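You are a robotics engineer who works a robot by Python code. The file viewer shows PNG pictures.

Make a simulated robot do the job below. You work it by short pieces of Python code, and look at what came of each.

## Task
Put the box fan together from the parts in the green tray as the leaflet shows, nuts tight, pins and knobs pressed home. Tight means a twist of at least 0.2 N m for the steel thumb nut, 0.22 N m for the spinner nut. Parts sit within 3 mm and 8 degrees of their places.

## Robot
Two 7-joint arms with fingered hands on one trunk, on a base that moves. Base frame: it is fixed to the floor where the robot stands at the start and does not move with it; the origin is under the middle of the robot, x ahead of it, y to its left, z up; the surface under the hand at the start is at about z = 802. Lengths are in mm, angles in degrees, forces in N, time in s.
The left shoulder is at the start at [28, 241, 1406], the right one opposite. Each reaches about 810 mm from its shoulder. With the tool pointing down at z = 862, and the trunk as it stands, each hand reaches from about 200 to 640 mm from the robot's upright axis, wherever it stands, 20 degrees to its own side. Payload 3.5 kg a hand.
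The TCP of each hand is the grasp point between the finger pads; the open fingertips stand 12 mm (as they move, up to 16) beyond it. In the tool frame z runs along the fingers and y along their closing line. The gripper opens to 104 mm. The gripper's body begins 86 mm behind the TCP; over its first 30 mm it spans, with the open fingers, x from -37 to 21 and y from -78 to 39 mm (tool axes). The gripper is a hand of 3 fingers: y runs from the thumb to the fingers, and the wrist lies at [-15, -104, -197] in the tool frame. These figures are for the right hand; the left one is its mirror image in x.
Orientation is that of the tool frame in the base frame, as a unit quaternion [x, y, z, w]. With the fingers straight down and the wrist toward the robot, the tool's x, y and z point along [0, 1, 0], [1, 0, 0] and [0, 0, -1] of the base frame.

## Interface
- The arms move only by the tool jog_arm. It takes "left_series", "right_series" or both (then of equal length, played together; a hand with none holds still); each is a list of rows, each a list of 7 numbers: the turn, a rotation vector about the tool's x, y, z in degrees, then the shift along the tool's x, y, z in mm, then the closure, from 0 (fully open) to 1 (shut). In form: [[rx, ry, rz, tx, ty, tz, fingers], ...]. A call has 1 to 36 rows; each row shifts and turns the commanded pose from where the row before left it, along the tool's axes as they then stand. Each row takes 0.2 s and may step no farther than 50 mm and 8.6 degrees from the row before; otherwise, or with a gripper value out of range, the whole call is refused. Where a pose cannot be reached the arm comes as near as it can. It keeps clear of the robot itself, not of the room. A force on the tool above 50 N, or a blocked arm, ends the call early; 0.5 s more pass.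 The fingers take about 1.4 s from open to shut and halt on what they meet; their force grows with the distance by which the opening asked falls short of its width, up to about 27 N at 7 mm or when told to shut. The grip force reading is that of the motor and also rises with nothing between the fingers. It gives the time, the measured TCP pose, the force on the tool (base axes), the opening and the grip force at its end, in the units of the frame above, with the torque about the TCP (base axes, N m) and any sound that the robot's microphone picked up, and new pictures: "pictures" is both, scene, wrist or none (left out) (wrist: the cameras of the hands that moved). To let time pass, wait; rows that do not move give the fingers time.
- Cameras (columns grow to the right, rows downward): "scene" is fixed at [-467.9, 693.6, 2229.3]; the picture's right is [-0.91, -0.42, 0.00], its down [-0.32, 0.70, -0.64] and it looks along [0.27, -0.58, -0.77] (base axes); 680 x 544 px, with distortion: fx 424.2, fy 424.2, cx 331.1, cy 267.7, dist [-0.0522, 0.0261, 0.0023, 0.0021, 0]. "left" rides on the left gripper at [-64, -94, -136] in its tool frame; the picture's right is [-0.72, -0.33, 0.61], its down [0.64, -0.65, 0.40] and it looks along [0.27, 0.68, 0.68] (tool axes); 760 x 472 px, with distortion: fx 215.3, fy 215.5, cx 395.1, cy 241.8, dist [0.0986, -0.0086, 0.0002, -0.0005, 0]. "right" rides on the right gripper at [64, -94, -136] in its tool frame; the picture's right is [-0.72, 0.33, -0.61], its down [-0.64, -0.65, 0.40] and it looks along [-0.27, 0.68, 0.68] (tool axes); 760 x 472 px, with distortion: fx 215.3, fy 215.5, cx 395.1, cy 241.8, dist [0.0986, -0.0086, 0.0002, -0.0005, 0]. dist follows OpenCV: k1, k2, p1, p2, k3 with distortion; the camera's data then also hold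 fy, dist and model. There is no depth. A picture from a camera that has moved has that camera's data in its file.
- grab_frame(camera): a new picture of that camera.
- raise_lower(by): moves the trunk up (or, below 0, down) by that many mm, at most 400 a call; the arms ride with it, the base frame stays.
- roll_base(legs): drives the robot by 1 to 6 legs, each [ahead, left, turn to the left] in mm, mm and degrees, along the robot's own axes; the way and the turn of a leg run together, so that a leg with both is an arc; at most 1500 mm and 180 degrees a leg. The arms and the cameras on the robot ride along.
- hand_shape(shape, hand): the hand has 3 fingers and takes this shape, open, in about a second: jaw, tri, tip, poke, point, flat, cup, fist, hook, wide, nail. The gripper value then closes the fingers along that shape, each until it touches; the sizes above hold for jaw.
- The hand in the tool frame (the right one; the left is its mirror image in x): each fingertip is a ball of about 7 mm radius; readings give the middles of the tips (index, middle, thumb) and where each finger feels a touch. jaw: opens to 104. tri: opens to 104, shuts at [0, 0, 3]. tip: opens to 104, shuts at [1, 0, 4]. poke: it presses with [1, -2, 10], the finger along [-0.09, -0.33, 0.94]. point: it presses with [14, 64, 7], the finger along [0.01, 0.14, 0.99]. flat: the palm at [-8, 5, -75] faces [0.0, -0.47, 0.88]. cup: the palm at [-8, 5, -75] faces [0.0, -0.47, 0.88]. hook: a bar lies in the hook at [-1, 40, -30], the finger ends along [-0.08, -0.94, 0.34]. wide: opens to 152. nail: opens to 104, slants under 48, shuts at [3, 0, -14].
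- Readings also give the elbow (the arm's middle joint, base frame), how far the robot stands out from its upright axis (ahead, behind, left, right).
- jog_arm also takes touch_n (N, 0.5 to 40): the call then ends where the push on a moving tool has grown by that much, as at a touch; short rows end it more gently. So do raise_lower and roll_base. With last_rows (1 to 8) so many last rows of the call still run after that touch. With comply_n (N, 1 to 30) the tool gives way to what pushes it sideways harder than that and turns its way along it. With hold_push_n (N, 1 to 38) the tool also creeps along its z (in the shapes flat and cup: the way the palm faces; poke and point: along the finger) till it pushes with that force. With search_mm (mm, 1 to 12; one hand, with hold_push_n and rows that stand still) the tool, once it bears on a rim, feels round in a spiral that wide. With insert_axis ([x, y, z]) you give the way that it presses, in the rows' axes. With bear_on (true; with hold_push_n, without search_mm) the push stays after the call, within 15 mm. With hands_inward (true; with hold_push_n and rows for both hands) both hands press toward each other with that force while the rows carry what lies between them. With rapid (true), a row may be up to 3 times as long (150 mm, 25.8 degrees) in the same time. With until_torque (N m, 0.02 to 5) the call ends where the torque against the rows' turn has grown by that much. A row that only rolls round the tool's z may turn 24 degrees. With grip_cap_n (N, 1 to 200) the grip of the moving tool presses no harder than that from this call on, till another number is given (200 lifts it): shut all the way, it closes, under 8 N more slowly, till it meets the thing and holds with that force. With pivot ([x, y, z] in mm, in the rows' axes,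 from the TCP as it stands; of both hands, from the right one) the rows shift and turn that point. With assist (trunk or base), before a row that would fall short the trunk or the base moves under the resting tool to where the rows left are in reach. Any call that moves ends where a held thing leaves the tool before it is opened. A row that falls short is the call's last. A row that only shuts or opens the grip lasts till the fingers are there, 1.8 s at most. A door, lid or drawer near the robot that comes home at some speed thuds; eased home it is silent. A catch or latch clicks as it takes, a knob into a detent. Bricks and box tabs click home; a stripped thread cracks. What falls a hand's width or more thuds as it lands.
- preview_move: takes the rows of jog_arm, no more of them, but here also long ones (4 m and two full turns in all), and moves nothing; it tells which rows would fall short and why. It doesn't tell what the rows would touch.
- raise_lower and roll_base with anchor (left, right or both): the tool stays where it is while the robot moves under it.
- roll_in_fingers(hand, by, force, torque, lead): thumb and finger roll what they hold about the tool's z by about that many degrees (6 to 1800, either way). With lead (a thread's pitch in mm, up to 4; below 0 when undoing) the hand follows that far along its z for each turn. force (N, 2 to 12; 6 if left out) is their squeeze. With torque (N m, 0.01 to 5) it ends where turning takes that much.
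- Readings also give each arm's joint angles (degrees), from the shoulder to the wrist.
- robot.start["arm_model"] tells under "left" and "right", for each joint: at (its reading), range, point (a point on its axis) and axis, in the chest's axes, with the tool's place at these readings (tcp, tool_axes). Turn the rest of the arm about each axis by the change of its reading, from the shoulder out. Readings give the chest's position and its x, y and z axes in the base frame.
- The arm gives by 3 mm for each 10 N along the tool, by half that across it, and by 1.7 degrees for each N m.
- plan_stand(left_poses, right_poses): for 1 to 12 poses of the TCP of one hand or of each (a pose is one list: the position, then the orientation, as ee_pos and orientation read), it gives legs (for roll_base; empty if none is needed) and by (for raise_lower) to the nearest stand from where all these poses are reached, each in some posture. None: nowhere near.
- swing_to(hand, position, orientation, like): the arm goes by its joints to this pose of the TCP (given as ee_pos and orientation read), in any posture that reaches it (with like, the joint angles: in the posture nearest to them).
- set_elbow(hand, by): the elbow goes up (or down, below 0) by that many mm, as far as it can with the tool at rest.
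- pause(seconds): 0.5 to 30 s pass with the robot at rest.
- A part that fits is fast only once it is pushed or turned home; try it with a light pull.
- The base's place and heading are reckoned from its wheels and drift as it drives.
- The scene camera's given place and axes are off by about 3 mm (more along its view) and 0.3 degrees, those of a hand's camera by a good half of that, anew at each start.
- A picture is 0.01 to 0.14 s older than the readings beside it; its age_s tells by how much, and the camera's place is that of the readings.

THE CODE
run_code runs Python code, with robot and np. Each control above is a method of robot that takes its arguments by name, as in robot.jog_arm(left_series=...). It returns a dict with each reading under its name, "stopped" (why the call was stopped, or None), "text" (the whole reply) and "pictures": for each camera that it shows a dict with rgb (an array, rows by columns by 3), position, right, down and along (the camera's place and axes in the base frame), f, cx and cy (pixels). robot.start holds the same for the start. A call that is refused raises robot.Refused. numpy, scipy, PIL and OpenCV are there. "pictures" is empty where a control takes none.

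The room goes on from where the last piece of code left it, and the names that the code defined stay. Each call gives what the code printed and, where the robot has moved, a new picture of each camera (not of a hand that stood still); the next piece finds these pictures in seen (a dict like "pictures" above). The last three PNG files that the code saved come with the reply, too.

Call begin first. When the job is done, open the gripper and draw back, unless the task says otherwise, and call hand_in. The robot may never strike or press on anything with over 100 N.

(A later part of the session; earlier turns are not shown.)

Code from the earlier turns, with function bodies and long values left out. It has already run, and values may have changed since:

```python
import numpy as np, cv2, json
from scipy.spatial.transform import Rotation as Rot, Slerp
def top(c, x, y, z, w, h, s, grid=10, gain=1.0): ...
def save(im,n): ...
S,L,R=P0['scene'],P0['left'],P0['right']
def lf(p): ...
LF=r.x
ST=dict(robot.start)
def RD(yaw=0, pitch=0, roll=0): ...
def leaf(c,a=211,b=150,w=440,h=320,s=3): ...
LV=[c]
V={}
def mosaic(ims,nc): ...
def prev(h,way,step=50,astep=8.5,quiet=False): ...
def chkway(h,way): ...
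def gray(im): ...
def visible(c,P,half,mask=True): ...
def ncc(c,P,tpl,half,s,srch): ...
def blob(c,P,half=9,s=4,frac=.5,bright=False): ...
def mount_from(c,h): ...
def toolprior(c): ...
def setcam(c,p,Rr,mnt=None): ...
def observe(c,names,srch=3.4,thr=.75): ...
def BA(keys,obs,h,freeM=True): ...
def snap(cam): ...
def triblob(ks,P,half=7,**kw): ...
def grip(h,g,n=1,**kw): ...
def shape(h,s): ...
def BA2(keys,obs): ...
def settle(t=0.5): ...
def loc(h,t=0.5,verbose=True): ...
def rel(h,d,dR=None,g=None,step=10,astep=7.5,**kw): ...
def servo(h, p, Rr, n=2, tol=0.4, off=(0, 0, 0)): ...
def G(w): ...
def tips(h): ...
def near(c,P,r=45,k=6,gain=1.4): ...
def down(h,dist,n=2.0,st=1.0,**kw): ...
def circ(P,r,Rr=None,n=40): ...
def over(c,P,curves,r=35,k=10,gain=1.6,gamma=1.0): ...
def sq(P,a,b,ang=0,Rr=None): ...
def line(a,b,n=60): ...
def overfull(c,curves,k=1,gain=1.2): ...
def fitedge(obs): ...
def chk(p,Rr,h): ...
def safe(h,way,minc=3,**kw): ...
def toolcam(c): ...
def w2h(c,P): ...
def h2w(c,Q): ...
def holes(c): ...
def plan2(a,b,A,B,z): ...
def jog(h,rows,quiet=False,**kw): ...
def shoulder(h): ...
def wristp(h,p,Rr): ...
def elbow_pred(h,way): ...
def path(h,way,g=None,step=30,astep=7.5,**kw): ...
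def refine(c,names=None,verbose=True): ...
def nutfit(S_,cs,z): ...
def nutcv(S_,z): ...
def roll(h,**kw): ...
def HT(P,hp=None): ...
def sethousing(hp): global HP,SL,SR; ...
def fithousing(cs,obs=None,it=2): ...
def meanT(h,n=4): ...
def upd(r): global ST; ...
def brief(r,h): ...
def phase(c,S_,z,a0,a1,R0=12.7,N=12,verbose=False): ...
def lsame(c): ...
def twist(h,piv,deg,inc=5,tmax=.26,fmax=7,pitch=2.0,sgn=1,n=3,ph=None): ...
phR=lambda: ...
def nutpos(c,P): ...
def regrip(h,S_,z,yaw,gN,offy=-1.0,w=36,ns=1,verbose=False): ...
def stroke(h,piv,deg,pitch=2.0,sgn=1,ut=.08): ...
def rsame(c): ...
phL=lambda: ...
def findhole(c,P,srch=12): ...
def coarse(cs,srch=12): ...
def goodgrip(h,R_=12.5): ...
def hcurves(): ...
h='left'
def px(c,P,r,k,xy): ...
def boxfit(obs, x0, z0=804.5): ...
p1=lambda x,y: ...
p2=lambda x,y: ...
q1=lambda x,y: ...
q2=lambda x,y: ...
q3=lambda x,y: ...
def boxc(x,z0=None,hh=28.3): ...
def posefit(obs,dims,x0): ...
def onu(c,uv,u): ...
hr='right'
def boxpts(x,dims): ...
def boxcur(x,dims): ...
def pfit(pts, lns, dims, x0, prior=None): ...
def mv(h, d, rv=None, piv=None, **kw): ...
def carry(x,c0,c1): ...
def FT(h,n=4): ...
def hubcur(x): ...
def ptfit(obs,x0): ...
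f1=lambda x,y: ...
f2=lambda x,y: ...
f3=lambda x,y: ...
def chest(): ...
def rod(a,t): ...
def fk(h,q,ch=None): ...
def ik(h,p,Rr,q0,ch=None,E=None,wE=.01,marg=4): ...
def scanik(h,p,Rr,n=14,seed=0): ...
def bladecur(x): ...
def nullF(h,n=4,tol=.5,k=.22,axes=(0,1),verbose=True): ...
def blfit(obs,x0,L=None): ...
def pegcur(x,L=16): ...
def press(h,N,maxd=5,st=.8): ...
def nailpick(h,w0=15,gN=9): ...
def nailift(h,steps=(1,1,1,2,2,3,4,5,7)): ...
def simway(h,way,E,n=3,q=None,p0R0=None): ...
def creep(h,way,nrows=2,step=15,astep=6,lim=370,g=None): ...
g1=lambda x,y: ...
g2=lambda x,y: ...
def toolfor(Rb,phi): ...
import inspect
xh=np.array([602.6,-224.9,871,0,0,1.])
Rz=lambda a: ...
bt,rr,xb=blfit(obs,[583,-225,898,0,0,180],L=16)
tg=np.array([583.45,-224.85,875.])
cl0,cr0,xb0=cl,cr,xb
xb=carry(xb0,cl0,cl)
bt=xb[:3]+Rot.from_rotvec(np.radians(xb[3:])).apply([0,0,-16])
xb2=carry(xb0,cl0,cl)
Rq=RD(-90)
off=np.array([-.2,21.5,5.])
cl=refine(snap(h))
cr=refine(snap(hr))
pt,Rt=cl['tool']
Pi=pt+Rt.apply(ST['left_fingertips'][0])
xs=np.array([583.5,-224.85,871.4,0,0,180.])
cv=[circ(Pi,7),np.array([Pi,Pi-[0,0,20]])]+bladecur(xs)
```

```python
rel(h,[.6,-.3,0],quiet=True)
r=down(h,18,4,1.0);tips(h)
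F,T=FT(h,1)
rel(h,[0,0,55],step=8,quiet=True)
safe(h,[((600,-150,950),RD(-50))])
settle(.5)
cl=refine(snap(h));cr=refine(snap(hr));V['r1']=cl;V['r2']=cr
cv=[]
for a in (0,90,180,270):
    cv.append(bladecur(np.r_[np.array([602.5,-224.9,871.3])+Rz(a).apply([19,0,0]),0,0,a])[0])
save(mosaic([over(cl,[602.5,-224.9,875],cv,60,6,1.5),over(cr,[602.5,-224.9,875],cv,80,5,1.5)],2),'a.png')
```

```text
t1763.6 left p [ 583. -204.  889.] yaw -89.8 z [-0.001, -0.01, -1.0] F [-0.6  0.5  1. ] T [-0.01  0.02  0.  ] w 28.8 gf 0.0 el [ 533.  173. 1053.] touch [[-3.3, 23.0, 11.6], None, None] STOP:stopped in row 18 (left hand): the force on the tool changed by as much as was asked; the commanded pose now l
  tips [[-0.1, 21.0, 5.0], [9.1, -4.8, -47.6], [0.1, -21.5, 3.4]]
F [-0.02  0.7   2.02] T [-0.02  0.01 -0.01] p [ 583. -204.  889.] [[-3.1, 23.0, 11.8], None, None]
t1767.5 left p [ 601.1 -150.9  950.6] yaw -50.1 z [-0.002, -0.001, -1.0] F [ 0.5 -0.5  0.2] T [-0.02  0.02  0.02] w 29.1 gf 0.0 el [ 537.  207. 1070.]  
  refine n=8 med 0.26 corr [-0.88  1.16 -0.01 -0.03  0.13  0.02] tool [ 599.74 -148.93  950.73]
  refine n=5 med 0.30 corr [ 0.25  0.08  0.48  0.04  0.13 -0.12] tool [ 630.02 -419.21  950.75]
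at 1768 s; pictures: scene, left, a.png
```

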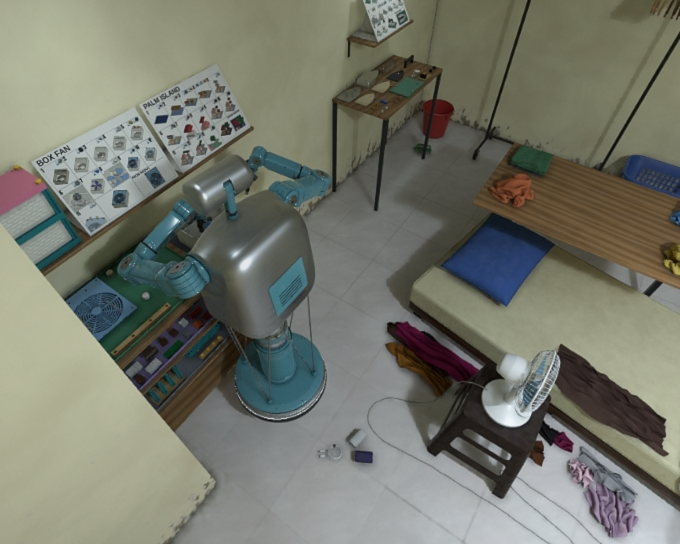

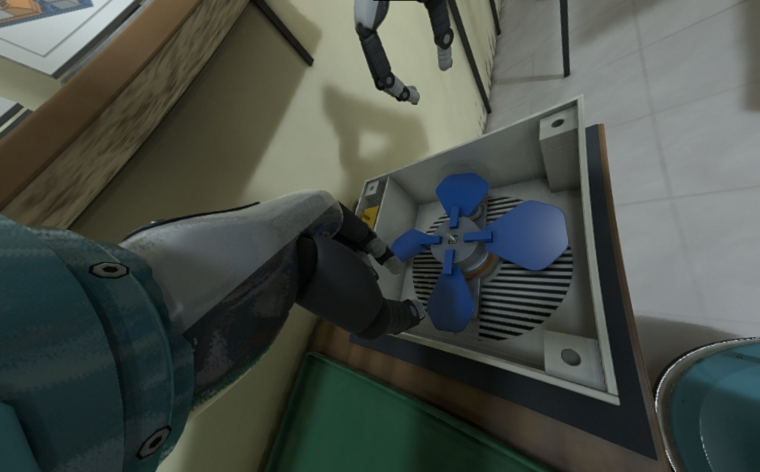

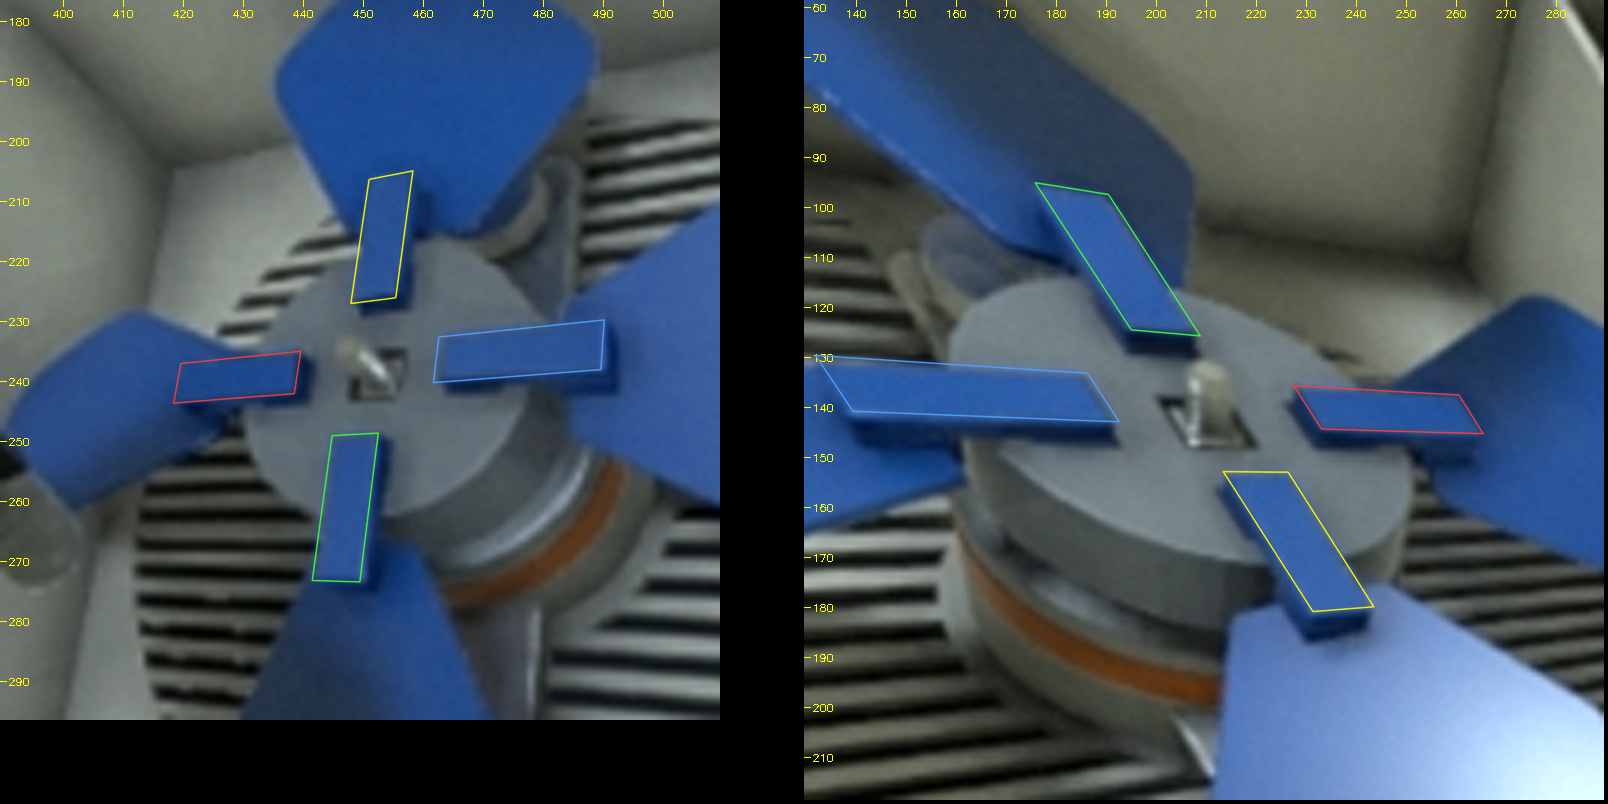

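```python
ims=[]
for k in ['l1','l2','l3','l4','l5','l6','l7','l8','l9']:
    im=V[k]['rgb'].copy();cv2.putText(im,k,(10,30),cv2.FONT_HERSHEY_SIMPLEX,1,(255,0,0),2);ims.append(cv2.resize(im,None,fx=.7,fy=.7))
    print(k,np.round(V[k]['position']),np.round(V[k]['along'],2))
save(mosaic(ims,3),'a.png')
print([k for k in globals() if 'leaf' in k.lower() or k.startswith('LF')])
```

```text
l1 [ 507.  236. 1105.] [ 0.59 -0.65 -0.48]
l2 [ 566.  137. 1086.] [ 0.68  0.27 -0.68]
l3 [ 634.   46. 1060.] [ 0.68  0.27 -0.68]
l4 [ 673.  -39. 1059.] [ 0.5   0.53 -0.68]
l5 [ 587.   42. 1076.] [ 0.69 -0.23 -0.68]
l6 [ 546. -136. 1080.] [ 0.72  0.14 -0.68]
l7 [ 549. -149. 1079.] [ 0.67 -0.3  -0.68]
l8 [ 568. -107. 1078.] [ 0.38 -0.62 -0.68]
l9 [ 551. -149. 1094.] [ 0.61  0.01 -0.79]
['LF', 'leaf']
at 1768 s; pictures: a.png
```

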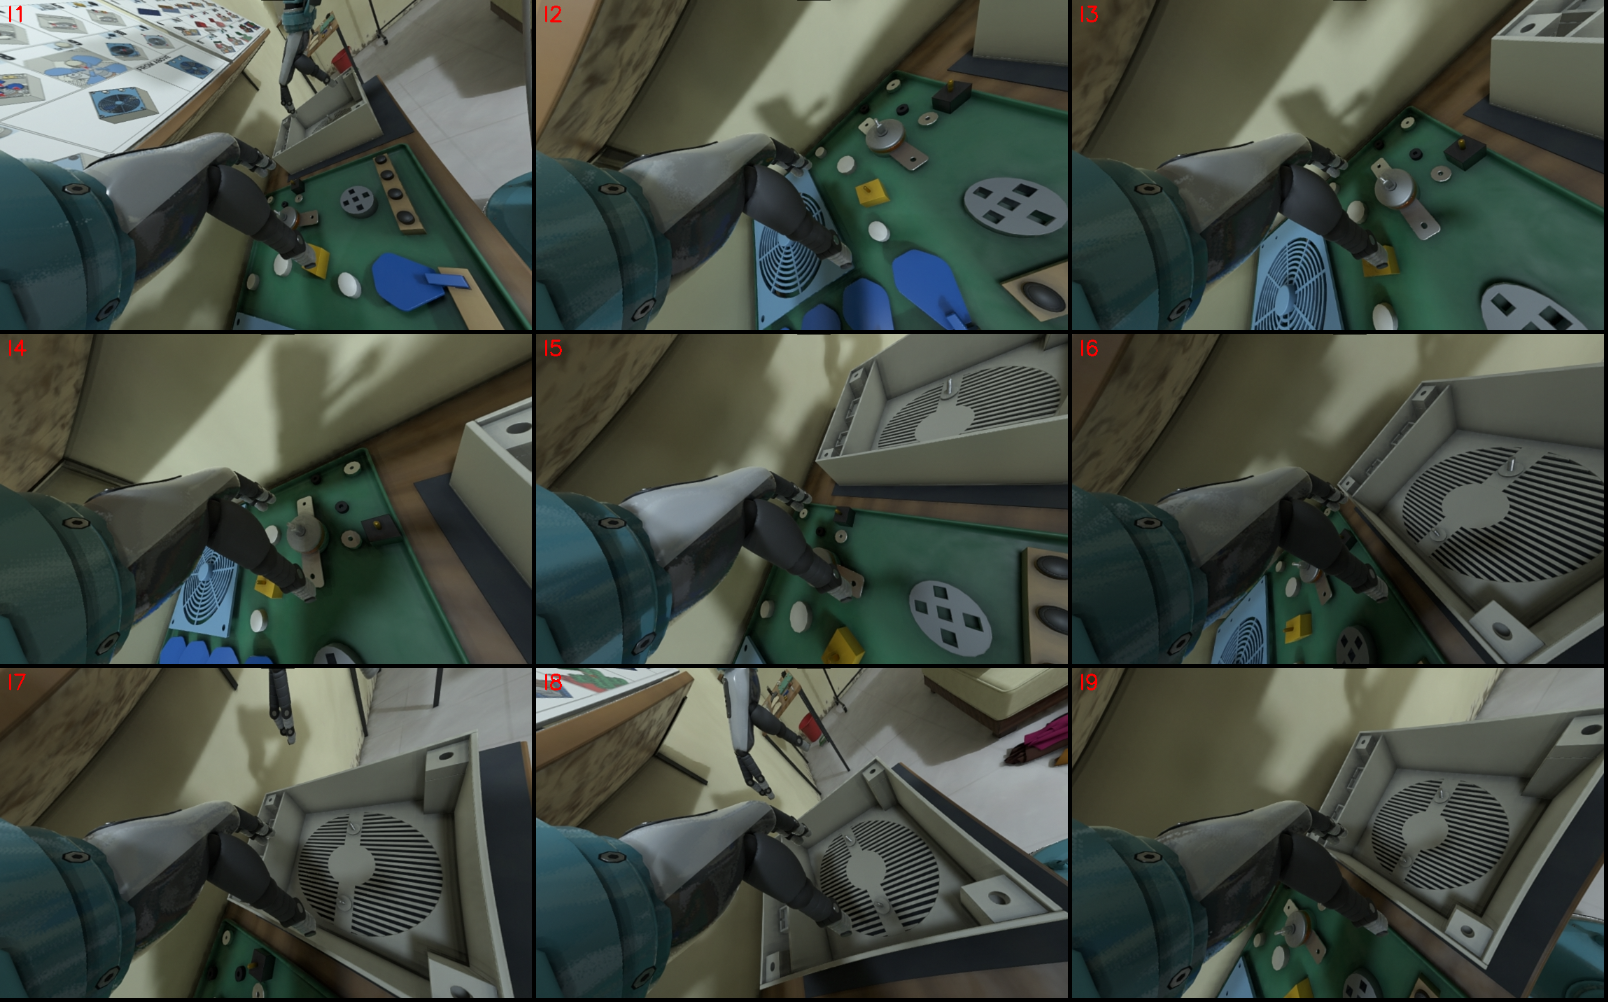

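```python
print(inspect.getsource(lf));print(lf(LF))
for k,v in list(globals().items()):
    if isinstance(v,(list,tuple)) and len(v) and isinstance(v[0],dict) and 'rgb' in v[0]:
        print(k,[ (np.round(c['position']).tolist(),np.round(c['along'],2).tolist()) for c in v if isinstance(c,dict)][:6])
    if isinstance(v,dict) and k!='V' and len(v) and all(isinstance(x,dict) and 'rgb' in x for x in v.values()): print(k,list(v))
save(leaf(seen['scene']) if 'scene' in seen else leaf(S),'a.png')
```

```text
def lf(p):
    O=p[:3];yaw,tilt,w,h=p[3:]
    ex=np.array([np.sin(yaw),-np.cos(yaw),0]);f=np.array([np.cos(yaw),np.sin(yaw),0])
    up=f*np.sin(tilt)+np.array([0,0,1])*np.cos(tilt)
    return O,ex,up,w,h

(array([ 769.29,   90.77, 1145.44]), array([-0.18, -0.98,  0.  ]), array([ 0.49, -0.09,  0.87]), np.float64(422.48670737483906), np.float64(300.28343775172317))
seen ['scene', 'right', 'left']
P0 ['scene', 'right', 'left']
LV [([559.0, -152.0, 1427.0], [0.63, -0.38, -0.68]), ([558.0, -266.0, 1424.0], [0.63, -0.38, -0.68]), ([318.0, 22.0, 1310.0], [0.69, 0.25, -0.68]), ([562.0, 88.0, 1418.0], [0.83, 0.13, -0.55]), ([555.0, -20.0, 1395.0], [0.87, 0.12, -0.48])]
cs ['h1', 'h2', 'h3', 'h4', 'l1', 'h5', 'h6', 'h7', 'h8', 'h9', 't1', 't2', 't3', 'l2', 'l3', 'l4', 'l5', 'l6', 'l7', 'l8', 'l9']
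at 1768 s; pictures: a.png
```

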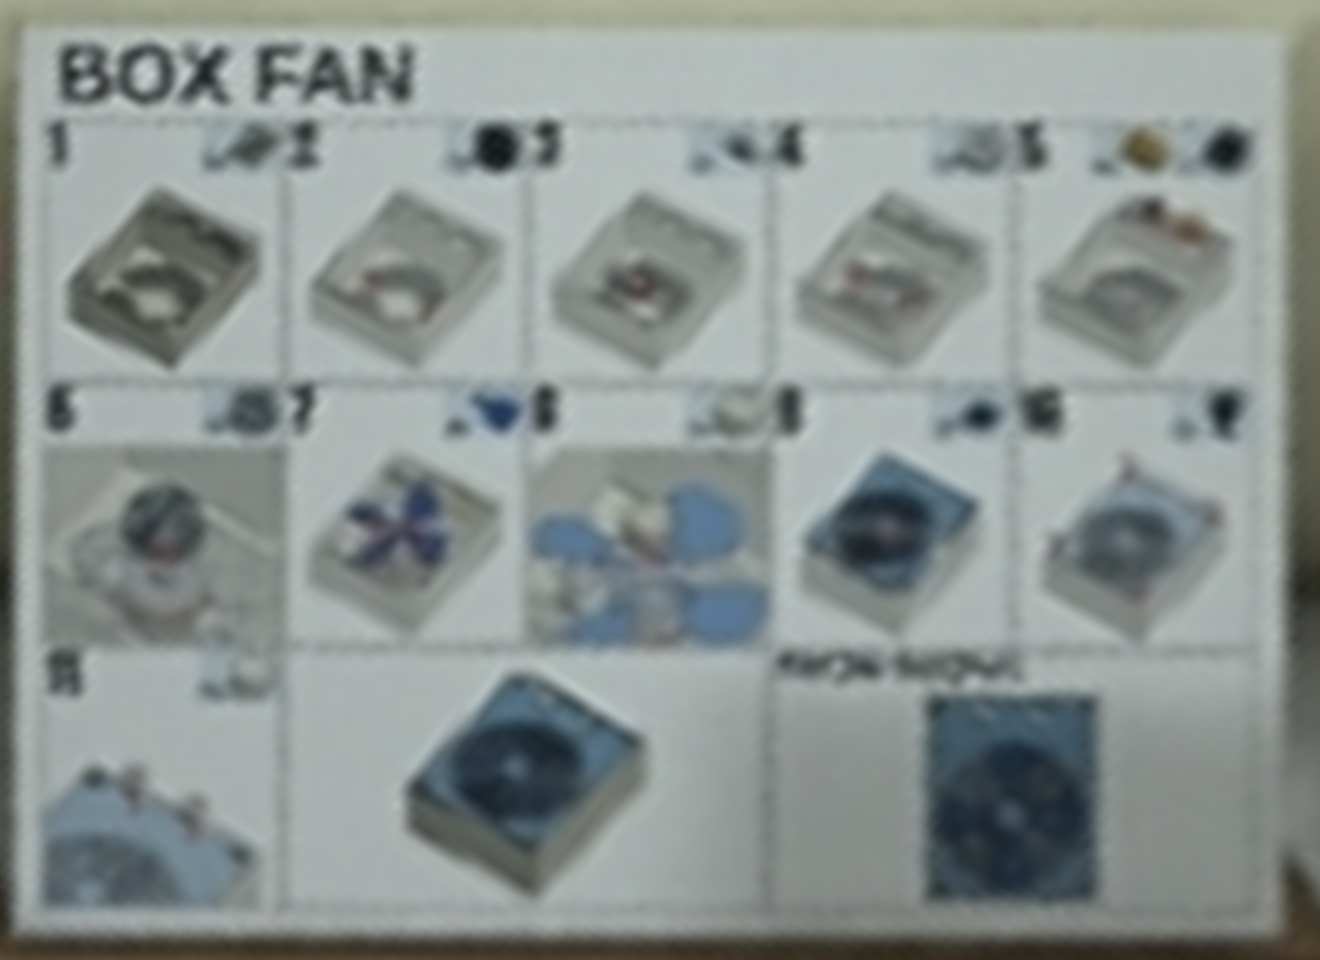

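```python
ims=[leaf(c,211,132,90,95,6) for c in LV if True]
save(mosaic(ims,3),'a.png')
ims=[leaf(c,292,222,90,95,6) for c in (LV[0],LV[1],LV[4])]+[leaf(c,335,50,100,95,6) for c in (LV[0],LV[4])]+[leaf(LV[3],45,50,90,95,6)]
save(mosaic(ims,3),'b.png')
```

```text
at 1768 s; pictures: a.png, b.png
```

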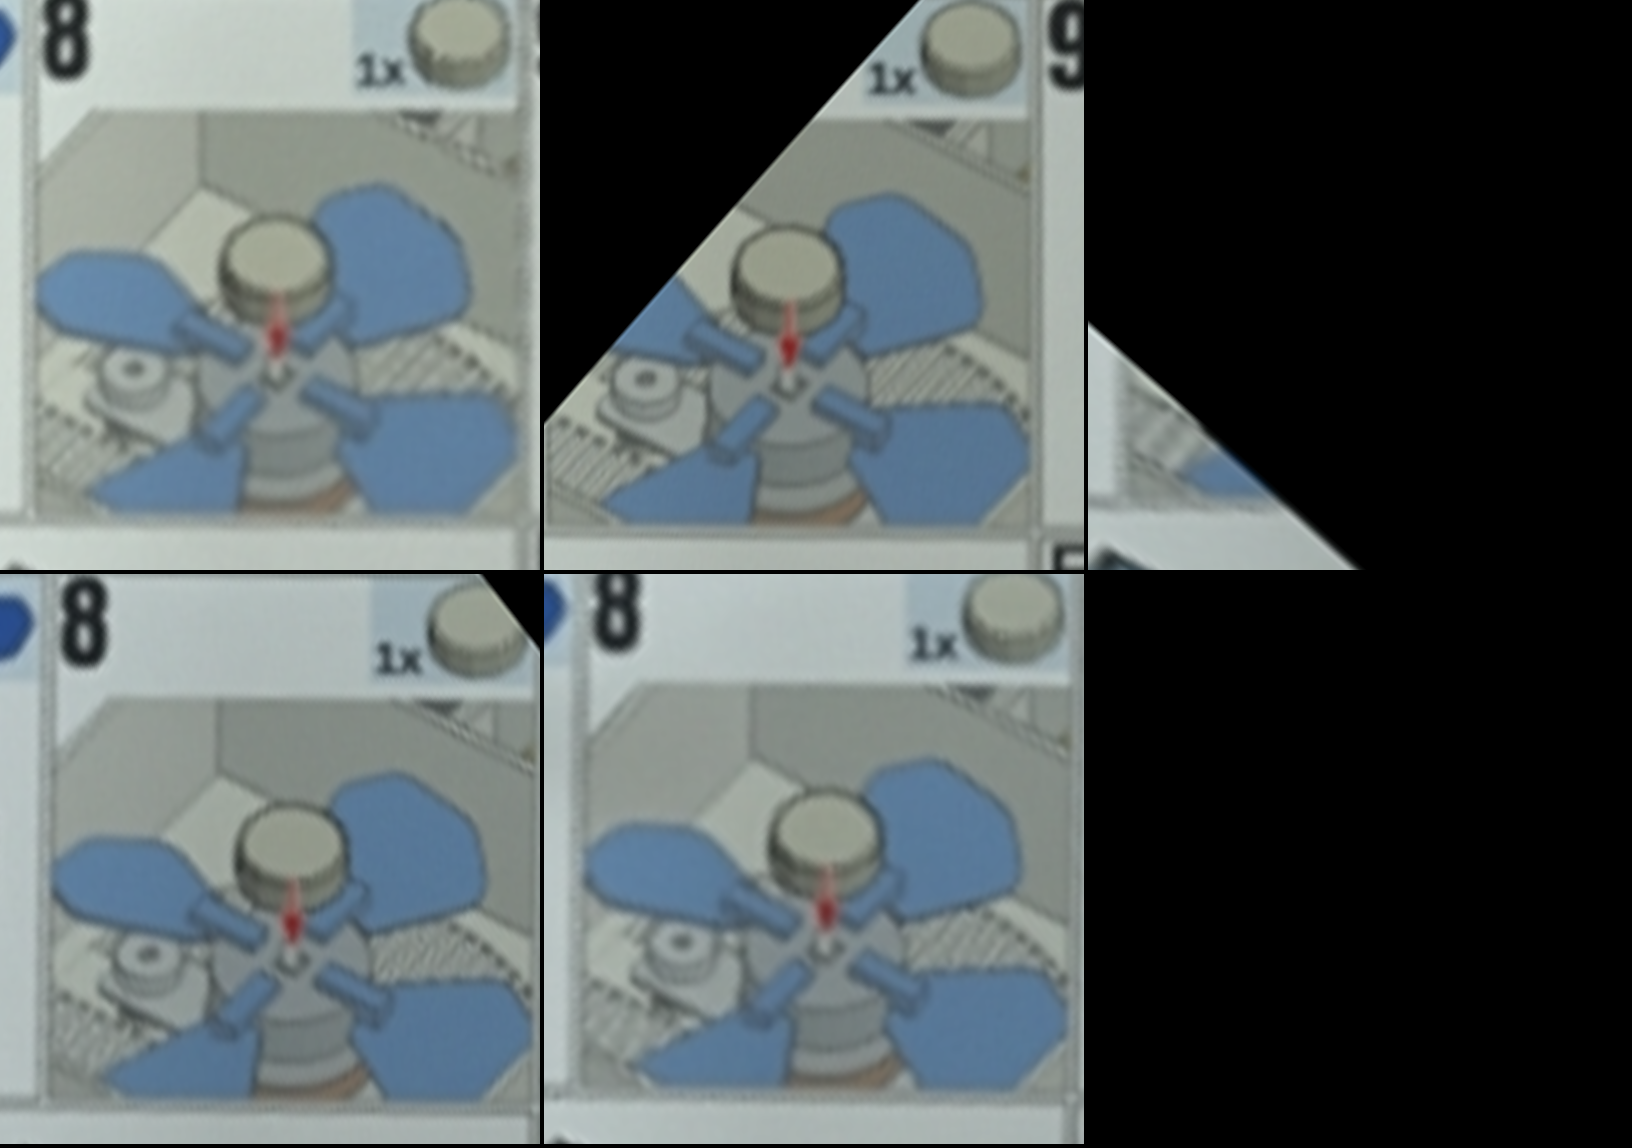

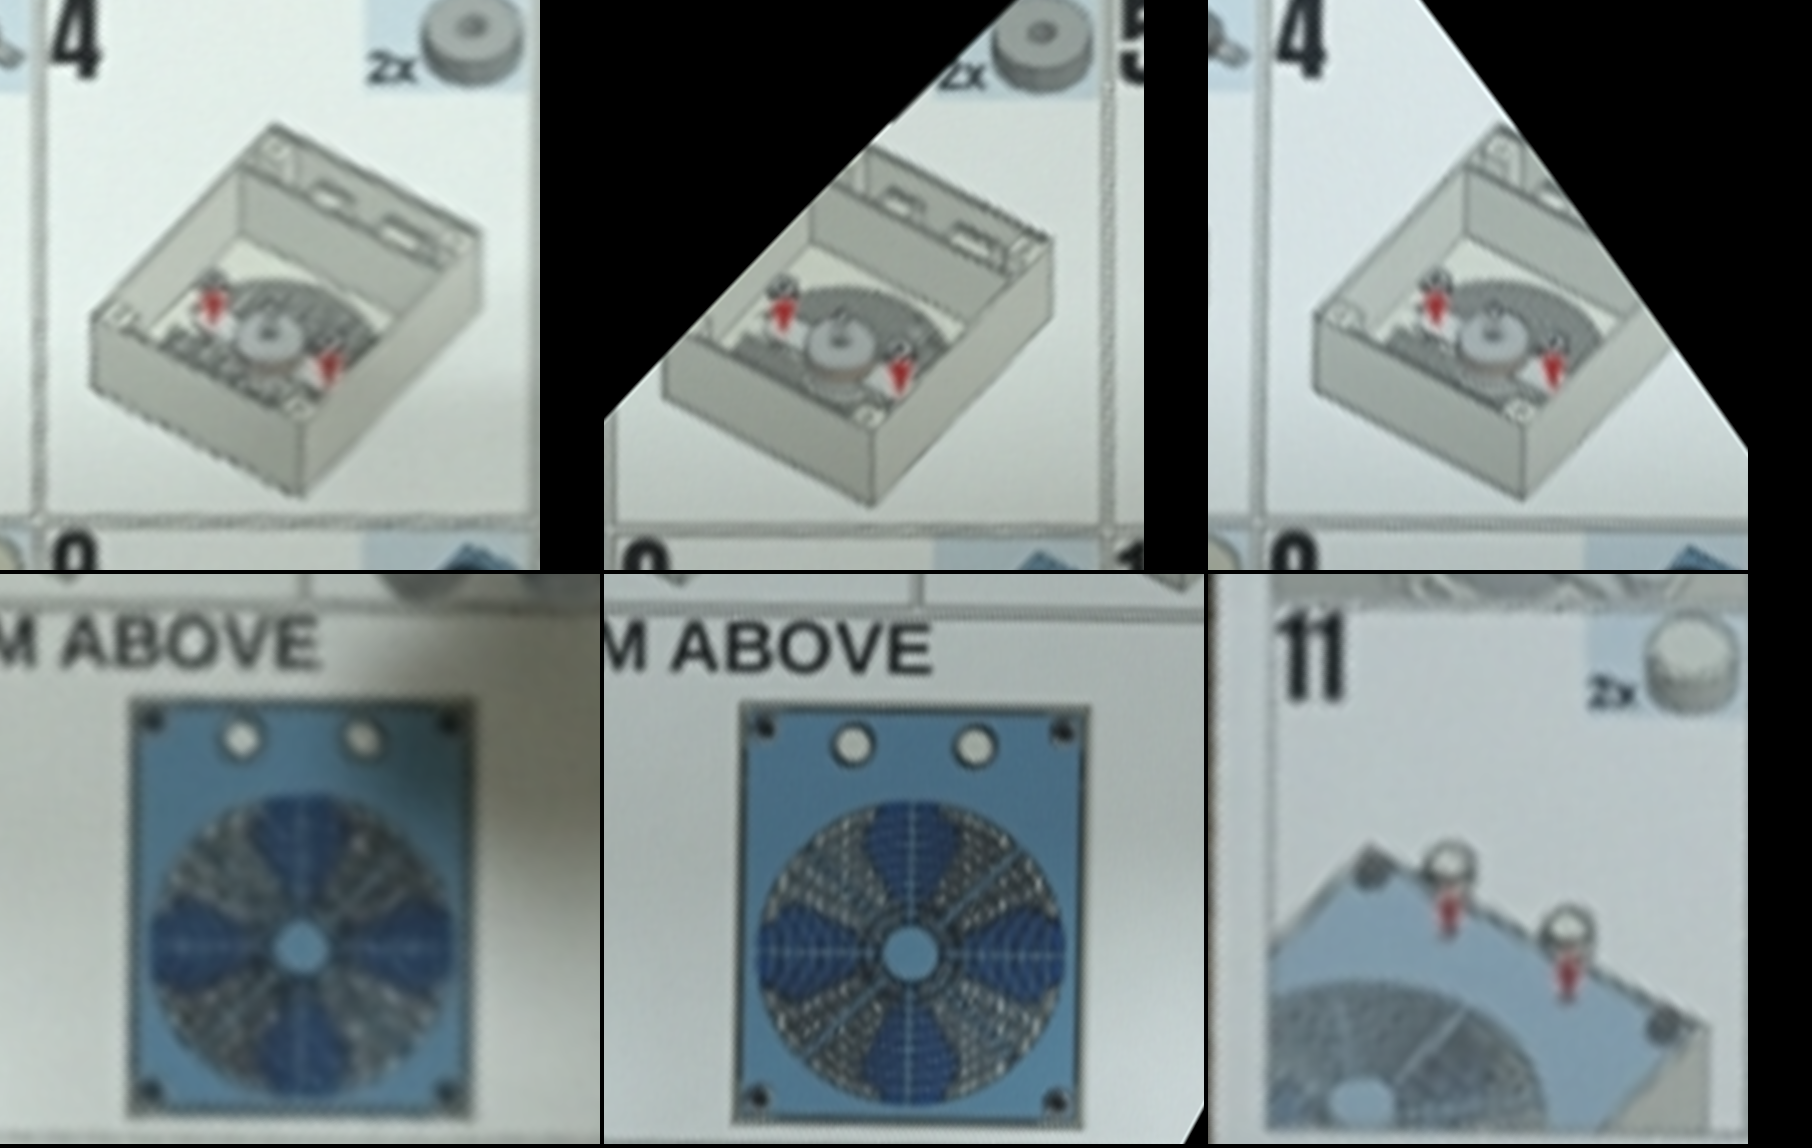

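```python
shape(h,'tri');grip(h,G(62),1,grip_cap_n=7,quiet=True);tips(h)
creep(h,[((622,20,945),RD(-10)),((680,110,880),RD(0))],5,18,6,375)
settle(.5);V['s1']=refine(snap(h))
way=[((745,130,862),RD(-5))]
print(chkway(h,way),prev(h,way))
```

```text
  tips [[-8.1, 37.6, 3.9], [9.3, 37.8, 4.0], [0.1, -38.1, 3.6]]
   [609. -63. 948.] el [ 522.  267. 1060.] [ 71.  21. -72. 124.  39. -92.  58.]
   [621.  21. 945.] el [ 497.  320. 1058.] [  68.   32.  -68.  131.   36. -101.   71.]
   [663.  86. 901.] el [ 465.  365. 1058.] [ 63.  42. -68. 124.  32. -89.  69.]
   [679. 114. 882.] el [ 454.  377. 1056.] [ 61.  45. -68. 121.  30. -85.  68.]
   lowered [ 436.  358. 1015.]
  refine: no landmarks tool [679.76 111.61 882.53]
47.30589589648096 True
at 1777 s; pictures: scene, left
```

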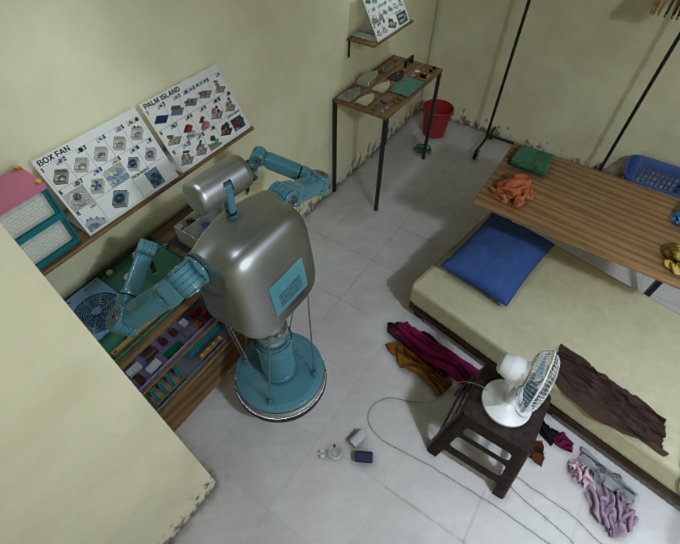

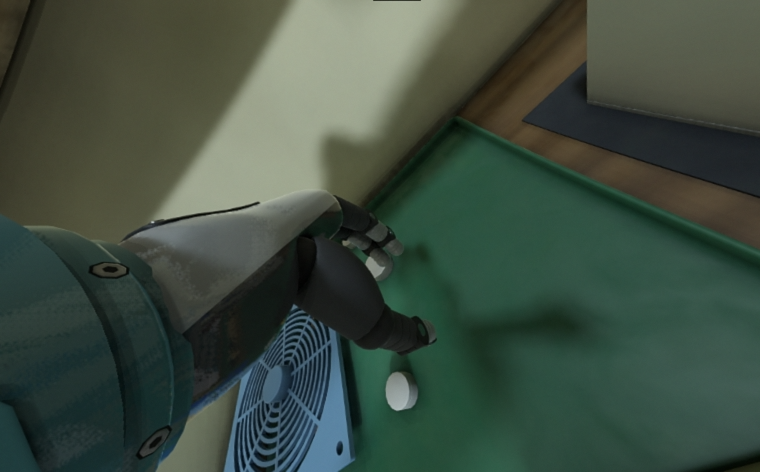

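```python
creep(h,[((735,210,868),RD(0))],4,18,6,372)
settle(.5);V['s2']=snap(h)
way=[((790,185,858),RD(-50))]
print(chkway(h,way),prev(h,way))
creep(h,[((776,163,860),RD(0))],4,18,6,372)
settle(.5);V['s3']=snap(h)
P=[776,163,815]
save(mosaic([over(V['s2'],P,[],35,10,1.5),over(V['s3'],P,[],35,10,1.5),top(V['s2'],776,163,822,70,70,10,10,1.5),top(V['s3'],776,163,822,70,70,10,10,1.5)],2),'a.png')
```

```text
[713. 169. 873.] el [ 420.  390. 1033.] [ 49.  47. -51. 114.  32. -78.  53.]
   lowered [408. 364. 998.]
   [736. 210. 868.] el [ 403.  380. 1007.] [ 41.  44. -36. 107.  32. -76.  39.]
   lowered [397. 346. 971.]
16.55471450322206 True
   [774. 162. 859.] el [436. 305. 972.] [ 42.  26. -30.  96.  22. -81.  30.]
at 1784 s; pictures: scene, left, a.png
```

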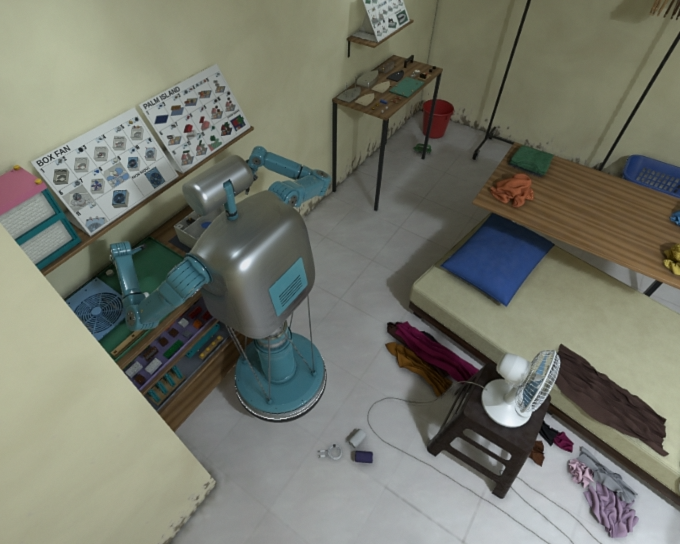

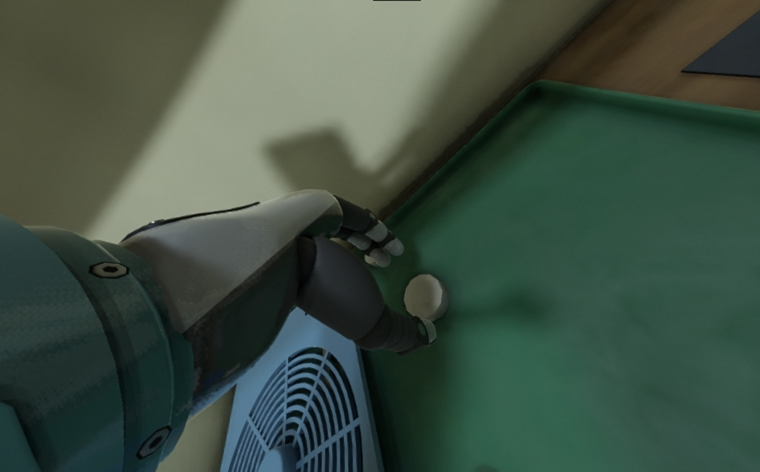

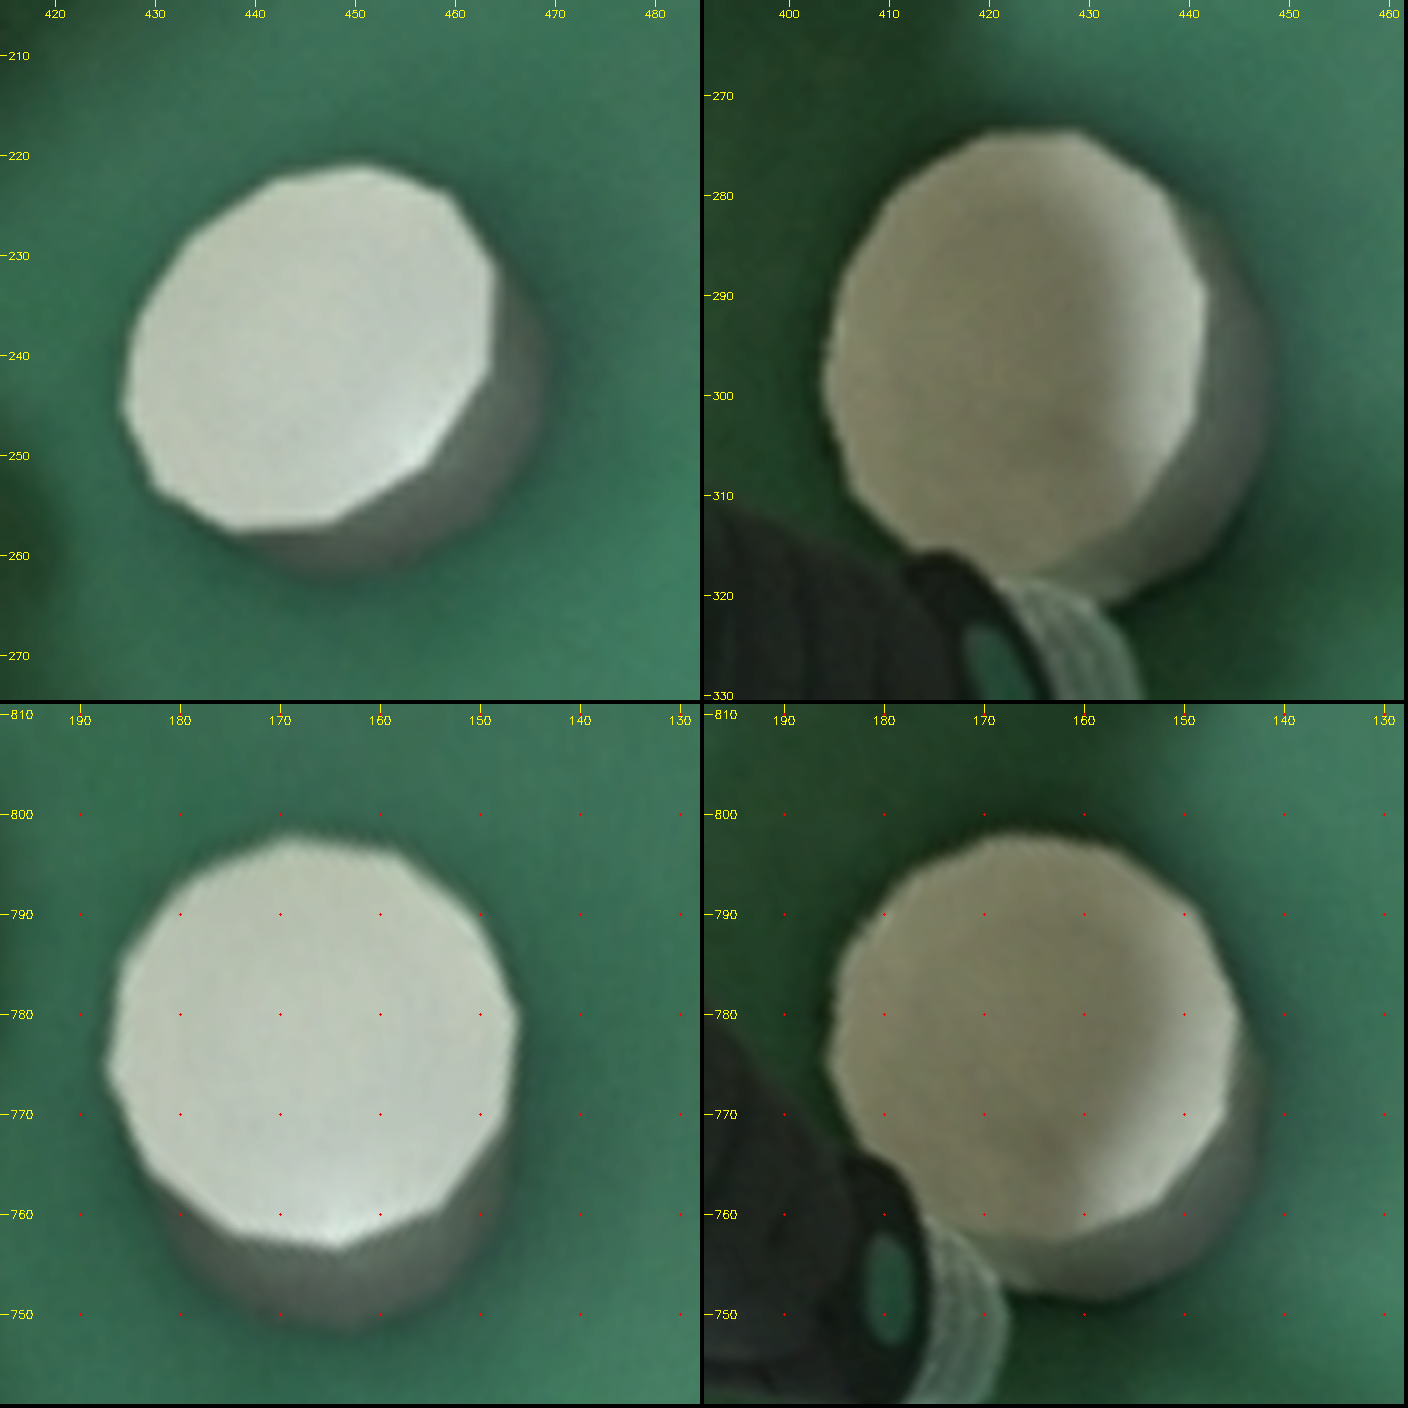

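```python
Rq=RD(-9);SP=np.array([779.3,166.6,819.3])
path(h,[(np.r_[SP[:2],838]-Rq.apply([0,-1,0]),Rq)],step=8)
settle(.5);c=snap(h);print(c['tool'][0])
save(mosaic([over(c,SP,[circ(SP,20.8),circ(SP-[0,0,14.8],20.8)],40,9,1.8)],1),'a.png')
d=np.r_[SP[:2],0]-Rq.apply([0,-1,0])-c['tool'][0];d[2]=0;print(d)
```

```text
t1784.9 left p [780.6 167.4 837.7] yaw -9.5 z [-0.0, 0.006, -1.0] F [0.2 0.4 1.1] T [-0.03 -0.04 -0.02] w 63.3 gf 0.0 el [433. 312. 971.]  
[780.53 167.14 838.6 ]
[-0.24 -0.7   0.  ]
at 1785 s; pictures: scene, left, a.png
```

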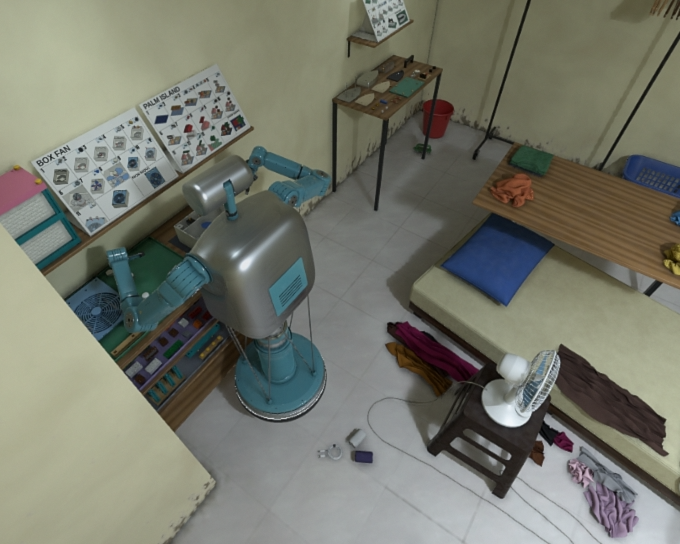

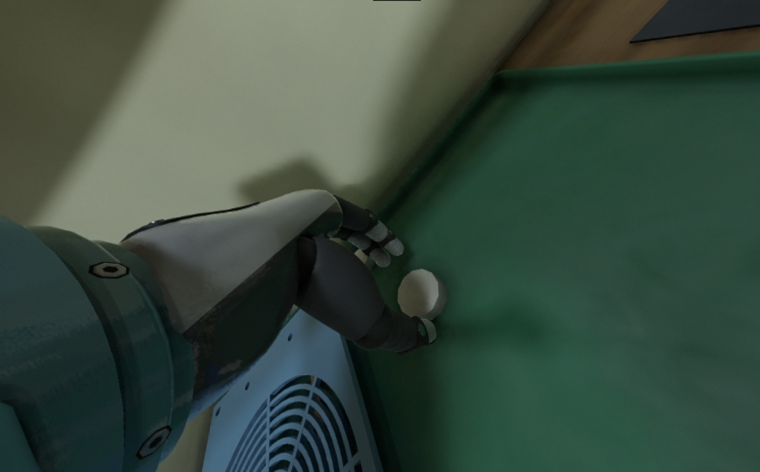

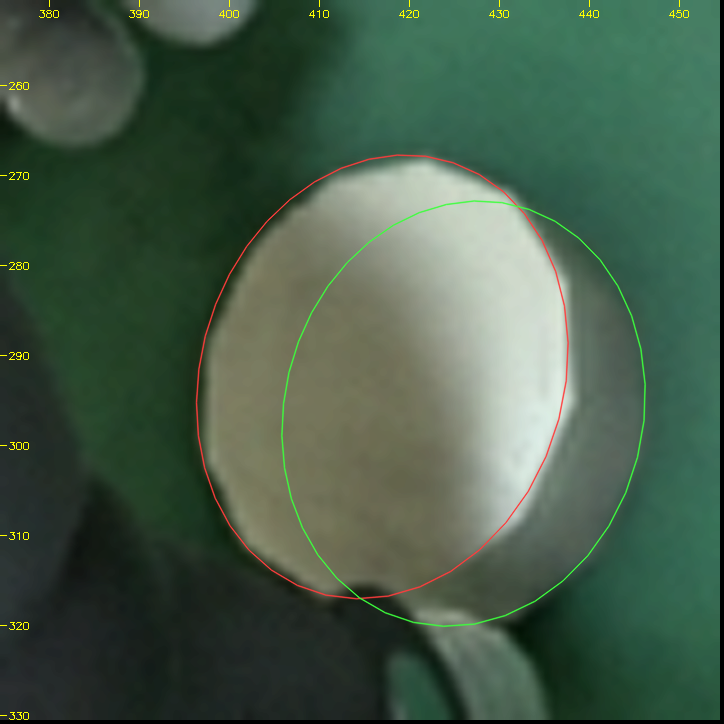

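```python
rel(h,d+[-.4,-.4,-14],step=5,quiet=True)
grip(h,G(50),1,quiet=True)
down(h,10,1.5,.8)
rel(h,[0,0,.8],quiet=True)
grip(h,1.0,3,grip_cap_n=7);tips(h)
nullF(h,2,tol=.8)
grip(h,1.0,2,grip_cap_n=10);tips(h)
rel(h,[0,0,25],step=4);tips(h)
settle(.5);c=snap(h);V['sp0']=c
pt,Rt=c['tool'];Q=pt+Rt.apply([0,-1,-1.5])
save(over(c,Q,[circ(Q,20.8),circ(Q-[0,0,14.8],20.8)],40,9,1.8),'a.png')
```

```text
t1790.6 left p [780.7 166.1 816.3] yaw -9.3 z [-0.0, 0.006, -1.0] F [-0.5  1.3 -0.1] T [-0.01  0.02  0.01] w 49.8 gf 0.0 el [427. 308. 966.]  STOP:stopped in row 13 (left hand): the force on the tool changed by as much as was asked; the commanded pose now l
t1792.4 left p [781.1 165.9 816.9] yaw -9.3 z [-0.0, 0.006, -1.0] F [ 0.2 -0.   0.1] T [ 0.02 -0.03  0.01] w 34.5 gf 7.3 el [427. 308. 966.] touch [[-7.1, 20.3, 1.4], [7.3, 20.5, 2.1], [0.9, -19.9, 3.6]] 
  tips [[-9.4, 24.9, 3.7], [8.1, 24.7, 4.0], [-0.3, -25.2, 2.5]]
   F [ 0.14 -0.3  -0.45] p [781.1 165.9 816.8]
t1793.6 left p [781.1 165.9 816.9] yaw -9.3 z [-0.0, 0.006, -1.0] F [-0.1 -0.2  0. ] T [0.02 0.01 0.01] w 33.7 gf 10.1 el [427. 308. 966.] touch [[-7.3, 19.1, 3.4], [7.3, 20.1, 3.1], [0.2, -19.7, 2.8]] 
  tips [[-8.0, 22.6, 4.1], [8.7, 23.6, 3.7], [-0.2, -24.7, 3.2]]
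t1795.3 left p [781.9 165.  841.7] yaw -9.3 z [-0.0, 0.006, -1.0] F [-1.4 -0.5 -0.7] T [-0.01  0.01 -0.01] w 33.9 gf 10.3 el [432. 312. 975.] touch [[-6.6, 19.3, 2.7], [7.6, 19.4, 2.9], [0.2, -19.6, 3.3]] 
  tips [[-8.0, 22.6, 4.1], [8.7, 23.6, 3.7], [0.2, -26.1, 2.8]]
at 1796 s; pictures: scene, left, a.png
```

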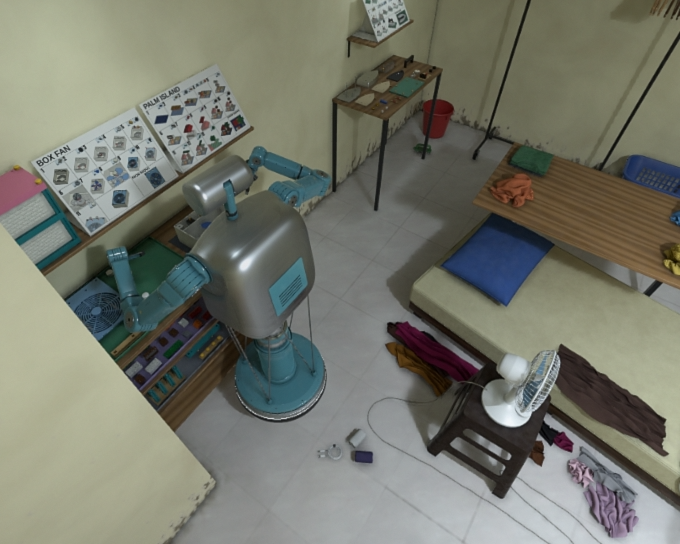

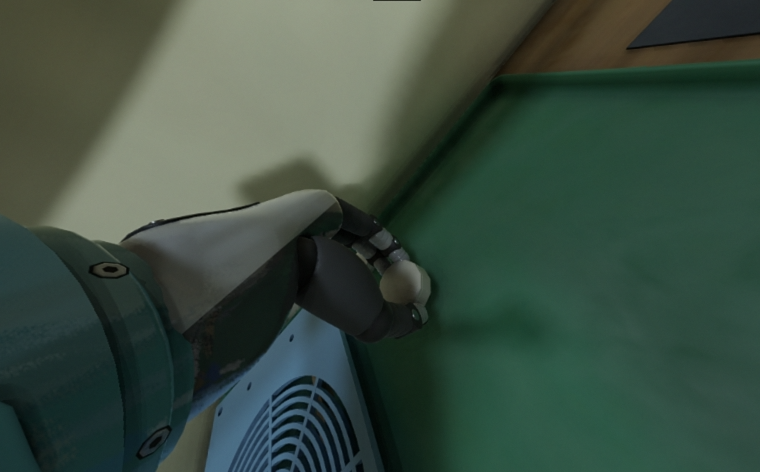

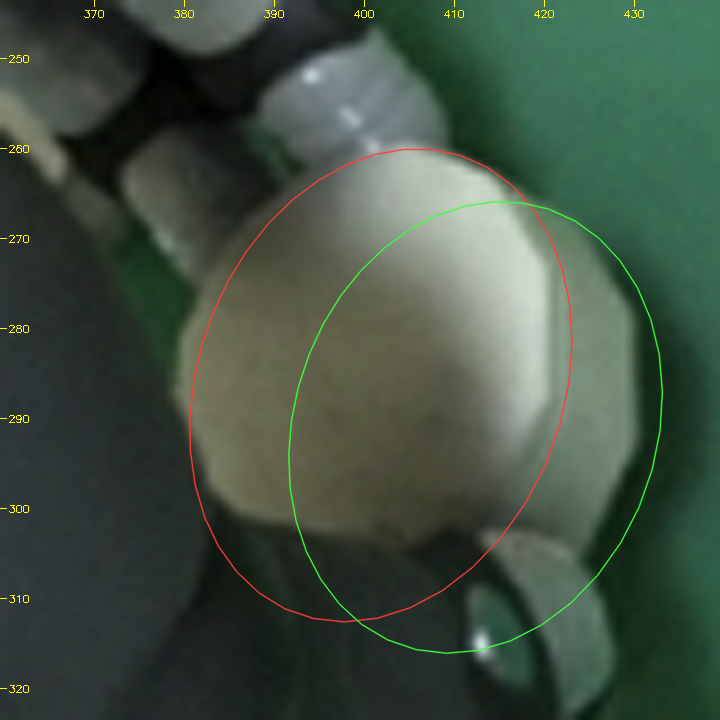

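```python
way=[((700,110,870),RD(-9)),((640,30,935),RD(-9)),((603,-150,940),RD(-5)),((602.5,-224.6,935),RD(-5))]
print(chkway(h,way),prev(h,way))
creep(h,way,5,22,6,375)
path(h,[((602.8,-224.6,903),RD(-5))],step=10);tips(h)
settle(.5)
cl=refine(snap(h));cr=refine(snap(hr))
pt,Rt=cl['tool'];Q=pt+Rt.apply([0,0,-2.5])
cv=[circ(Q,20.8),circ(Q-[0,0,14.8],20.8)]
save(mosaic([over(cl,Q-[0,0,5],cv,40,10,1.6),over(cr,Q-[0,0,5],cv,50,8,1.6)],2),'a.png')
```

```text
41.274584526466455 True
   [699. 111. 871.] el [405. 309. 952.] [ 35.  28. -32. 115.  21. -88.  32.]
   [648.  45. 924.] el [434. 262. 948.] [  40.   19.  -39.  127.   16. -106.   39.]
   [623. -51. 938.] el [476. 205. 973.] [  51.    8.  -56.  122.   13. -114.   56.]
   [ 602. -150.  942.] el [ 519.  130. 1033.] [  66.   -4.  -74.  107.   21. -112.   78.]
   [ 601. -225.  936.] el [ 528.   72. 1090.] [  79.  -16.  -84.   89.   33. -103.   89.]
t1804.1 left p [ 602.2 -222.9  903.1] yaw -4.9 z [0.0, 0.0, -1.0] F [-0.6 -0.7 -0.6] T [-0.01 -0.    0.02] w 34.2 gf 10.2 el [ 526.   80. 1090.] touch [[-7.4, 18.7, 3.4], [7.1, 19.9, 3.6], [0.4, -19.9, 3.3]] 
  tips [[-8.0, 22.6, 4.1], [8.7, 23.6, 3.7], [0.2, -26.1, 2.8]]
  refine n=4 med 0.15 corr [ 0.04 -0.18 -0.15  0.01 -0.02 -0.03] tool [ 602.28 -223.28  902.79]
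  refine n=5 med 0.07 corr [ 0.04  0.22  0.17 -0.01  0.14 -0.04] tool [ 629.82 -419.08  950.45]
at 1805 s; pictures: scene, left, a.png
```

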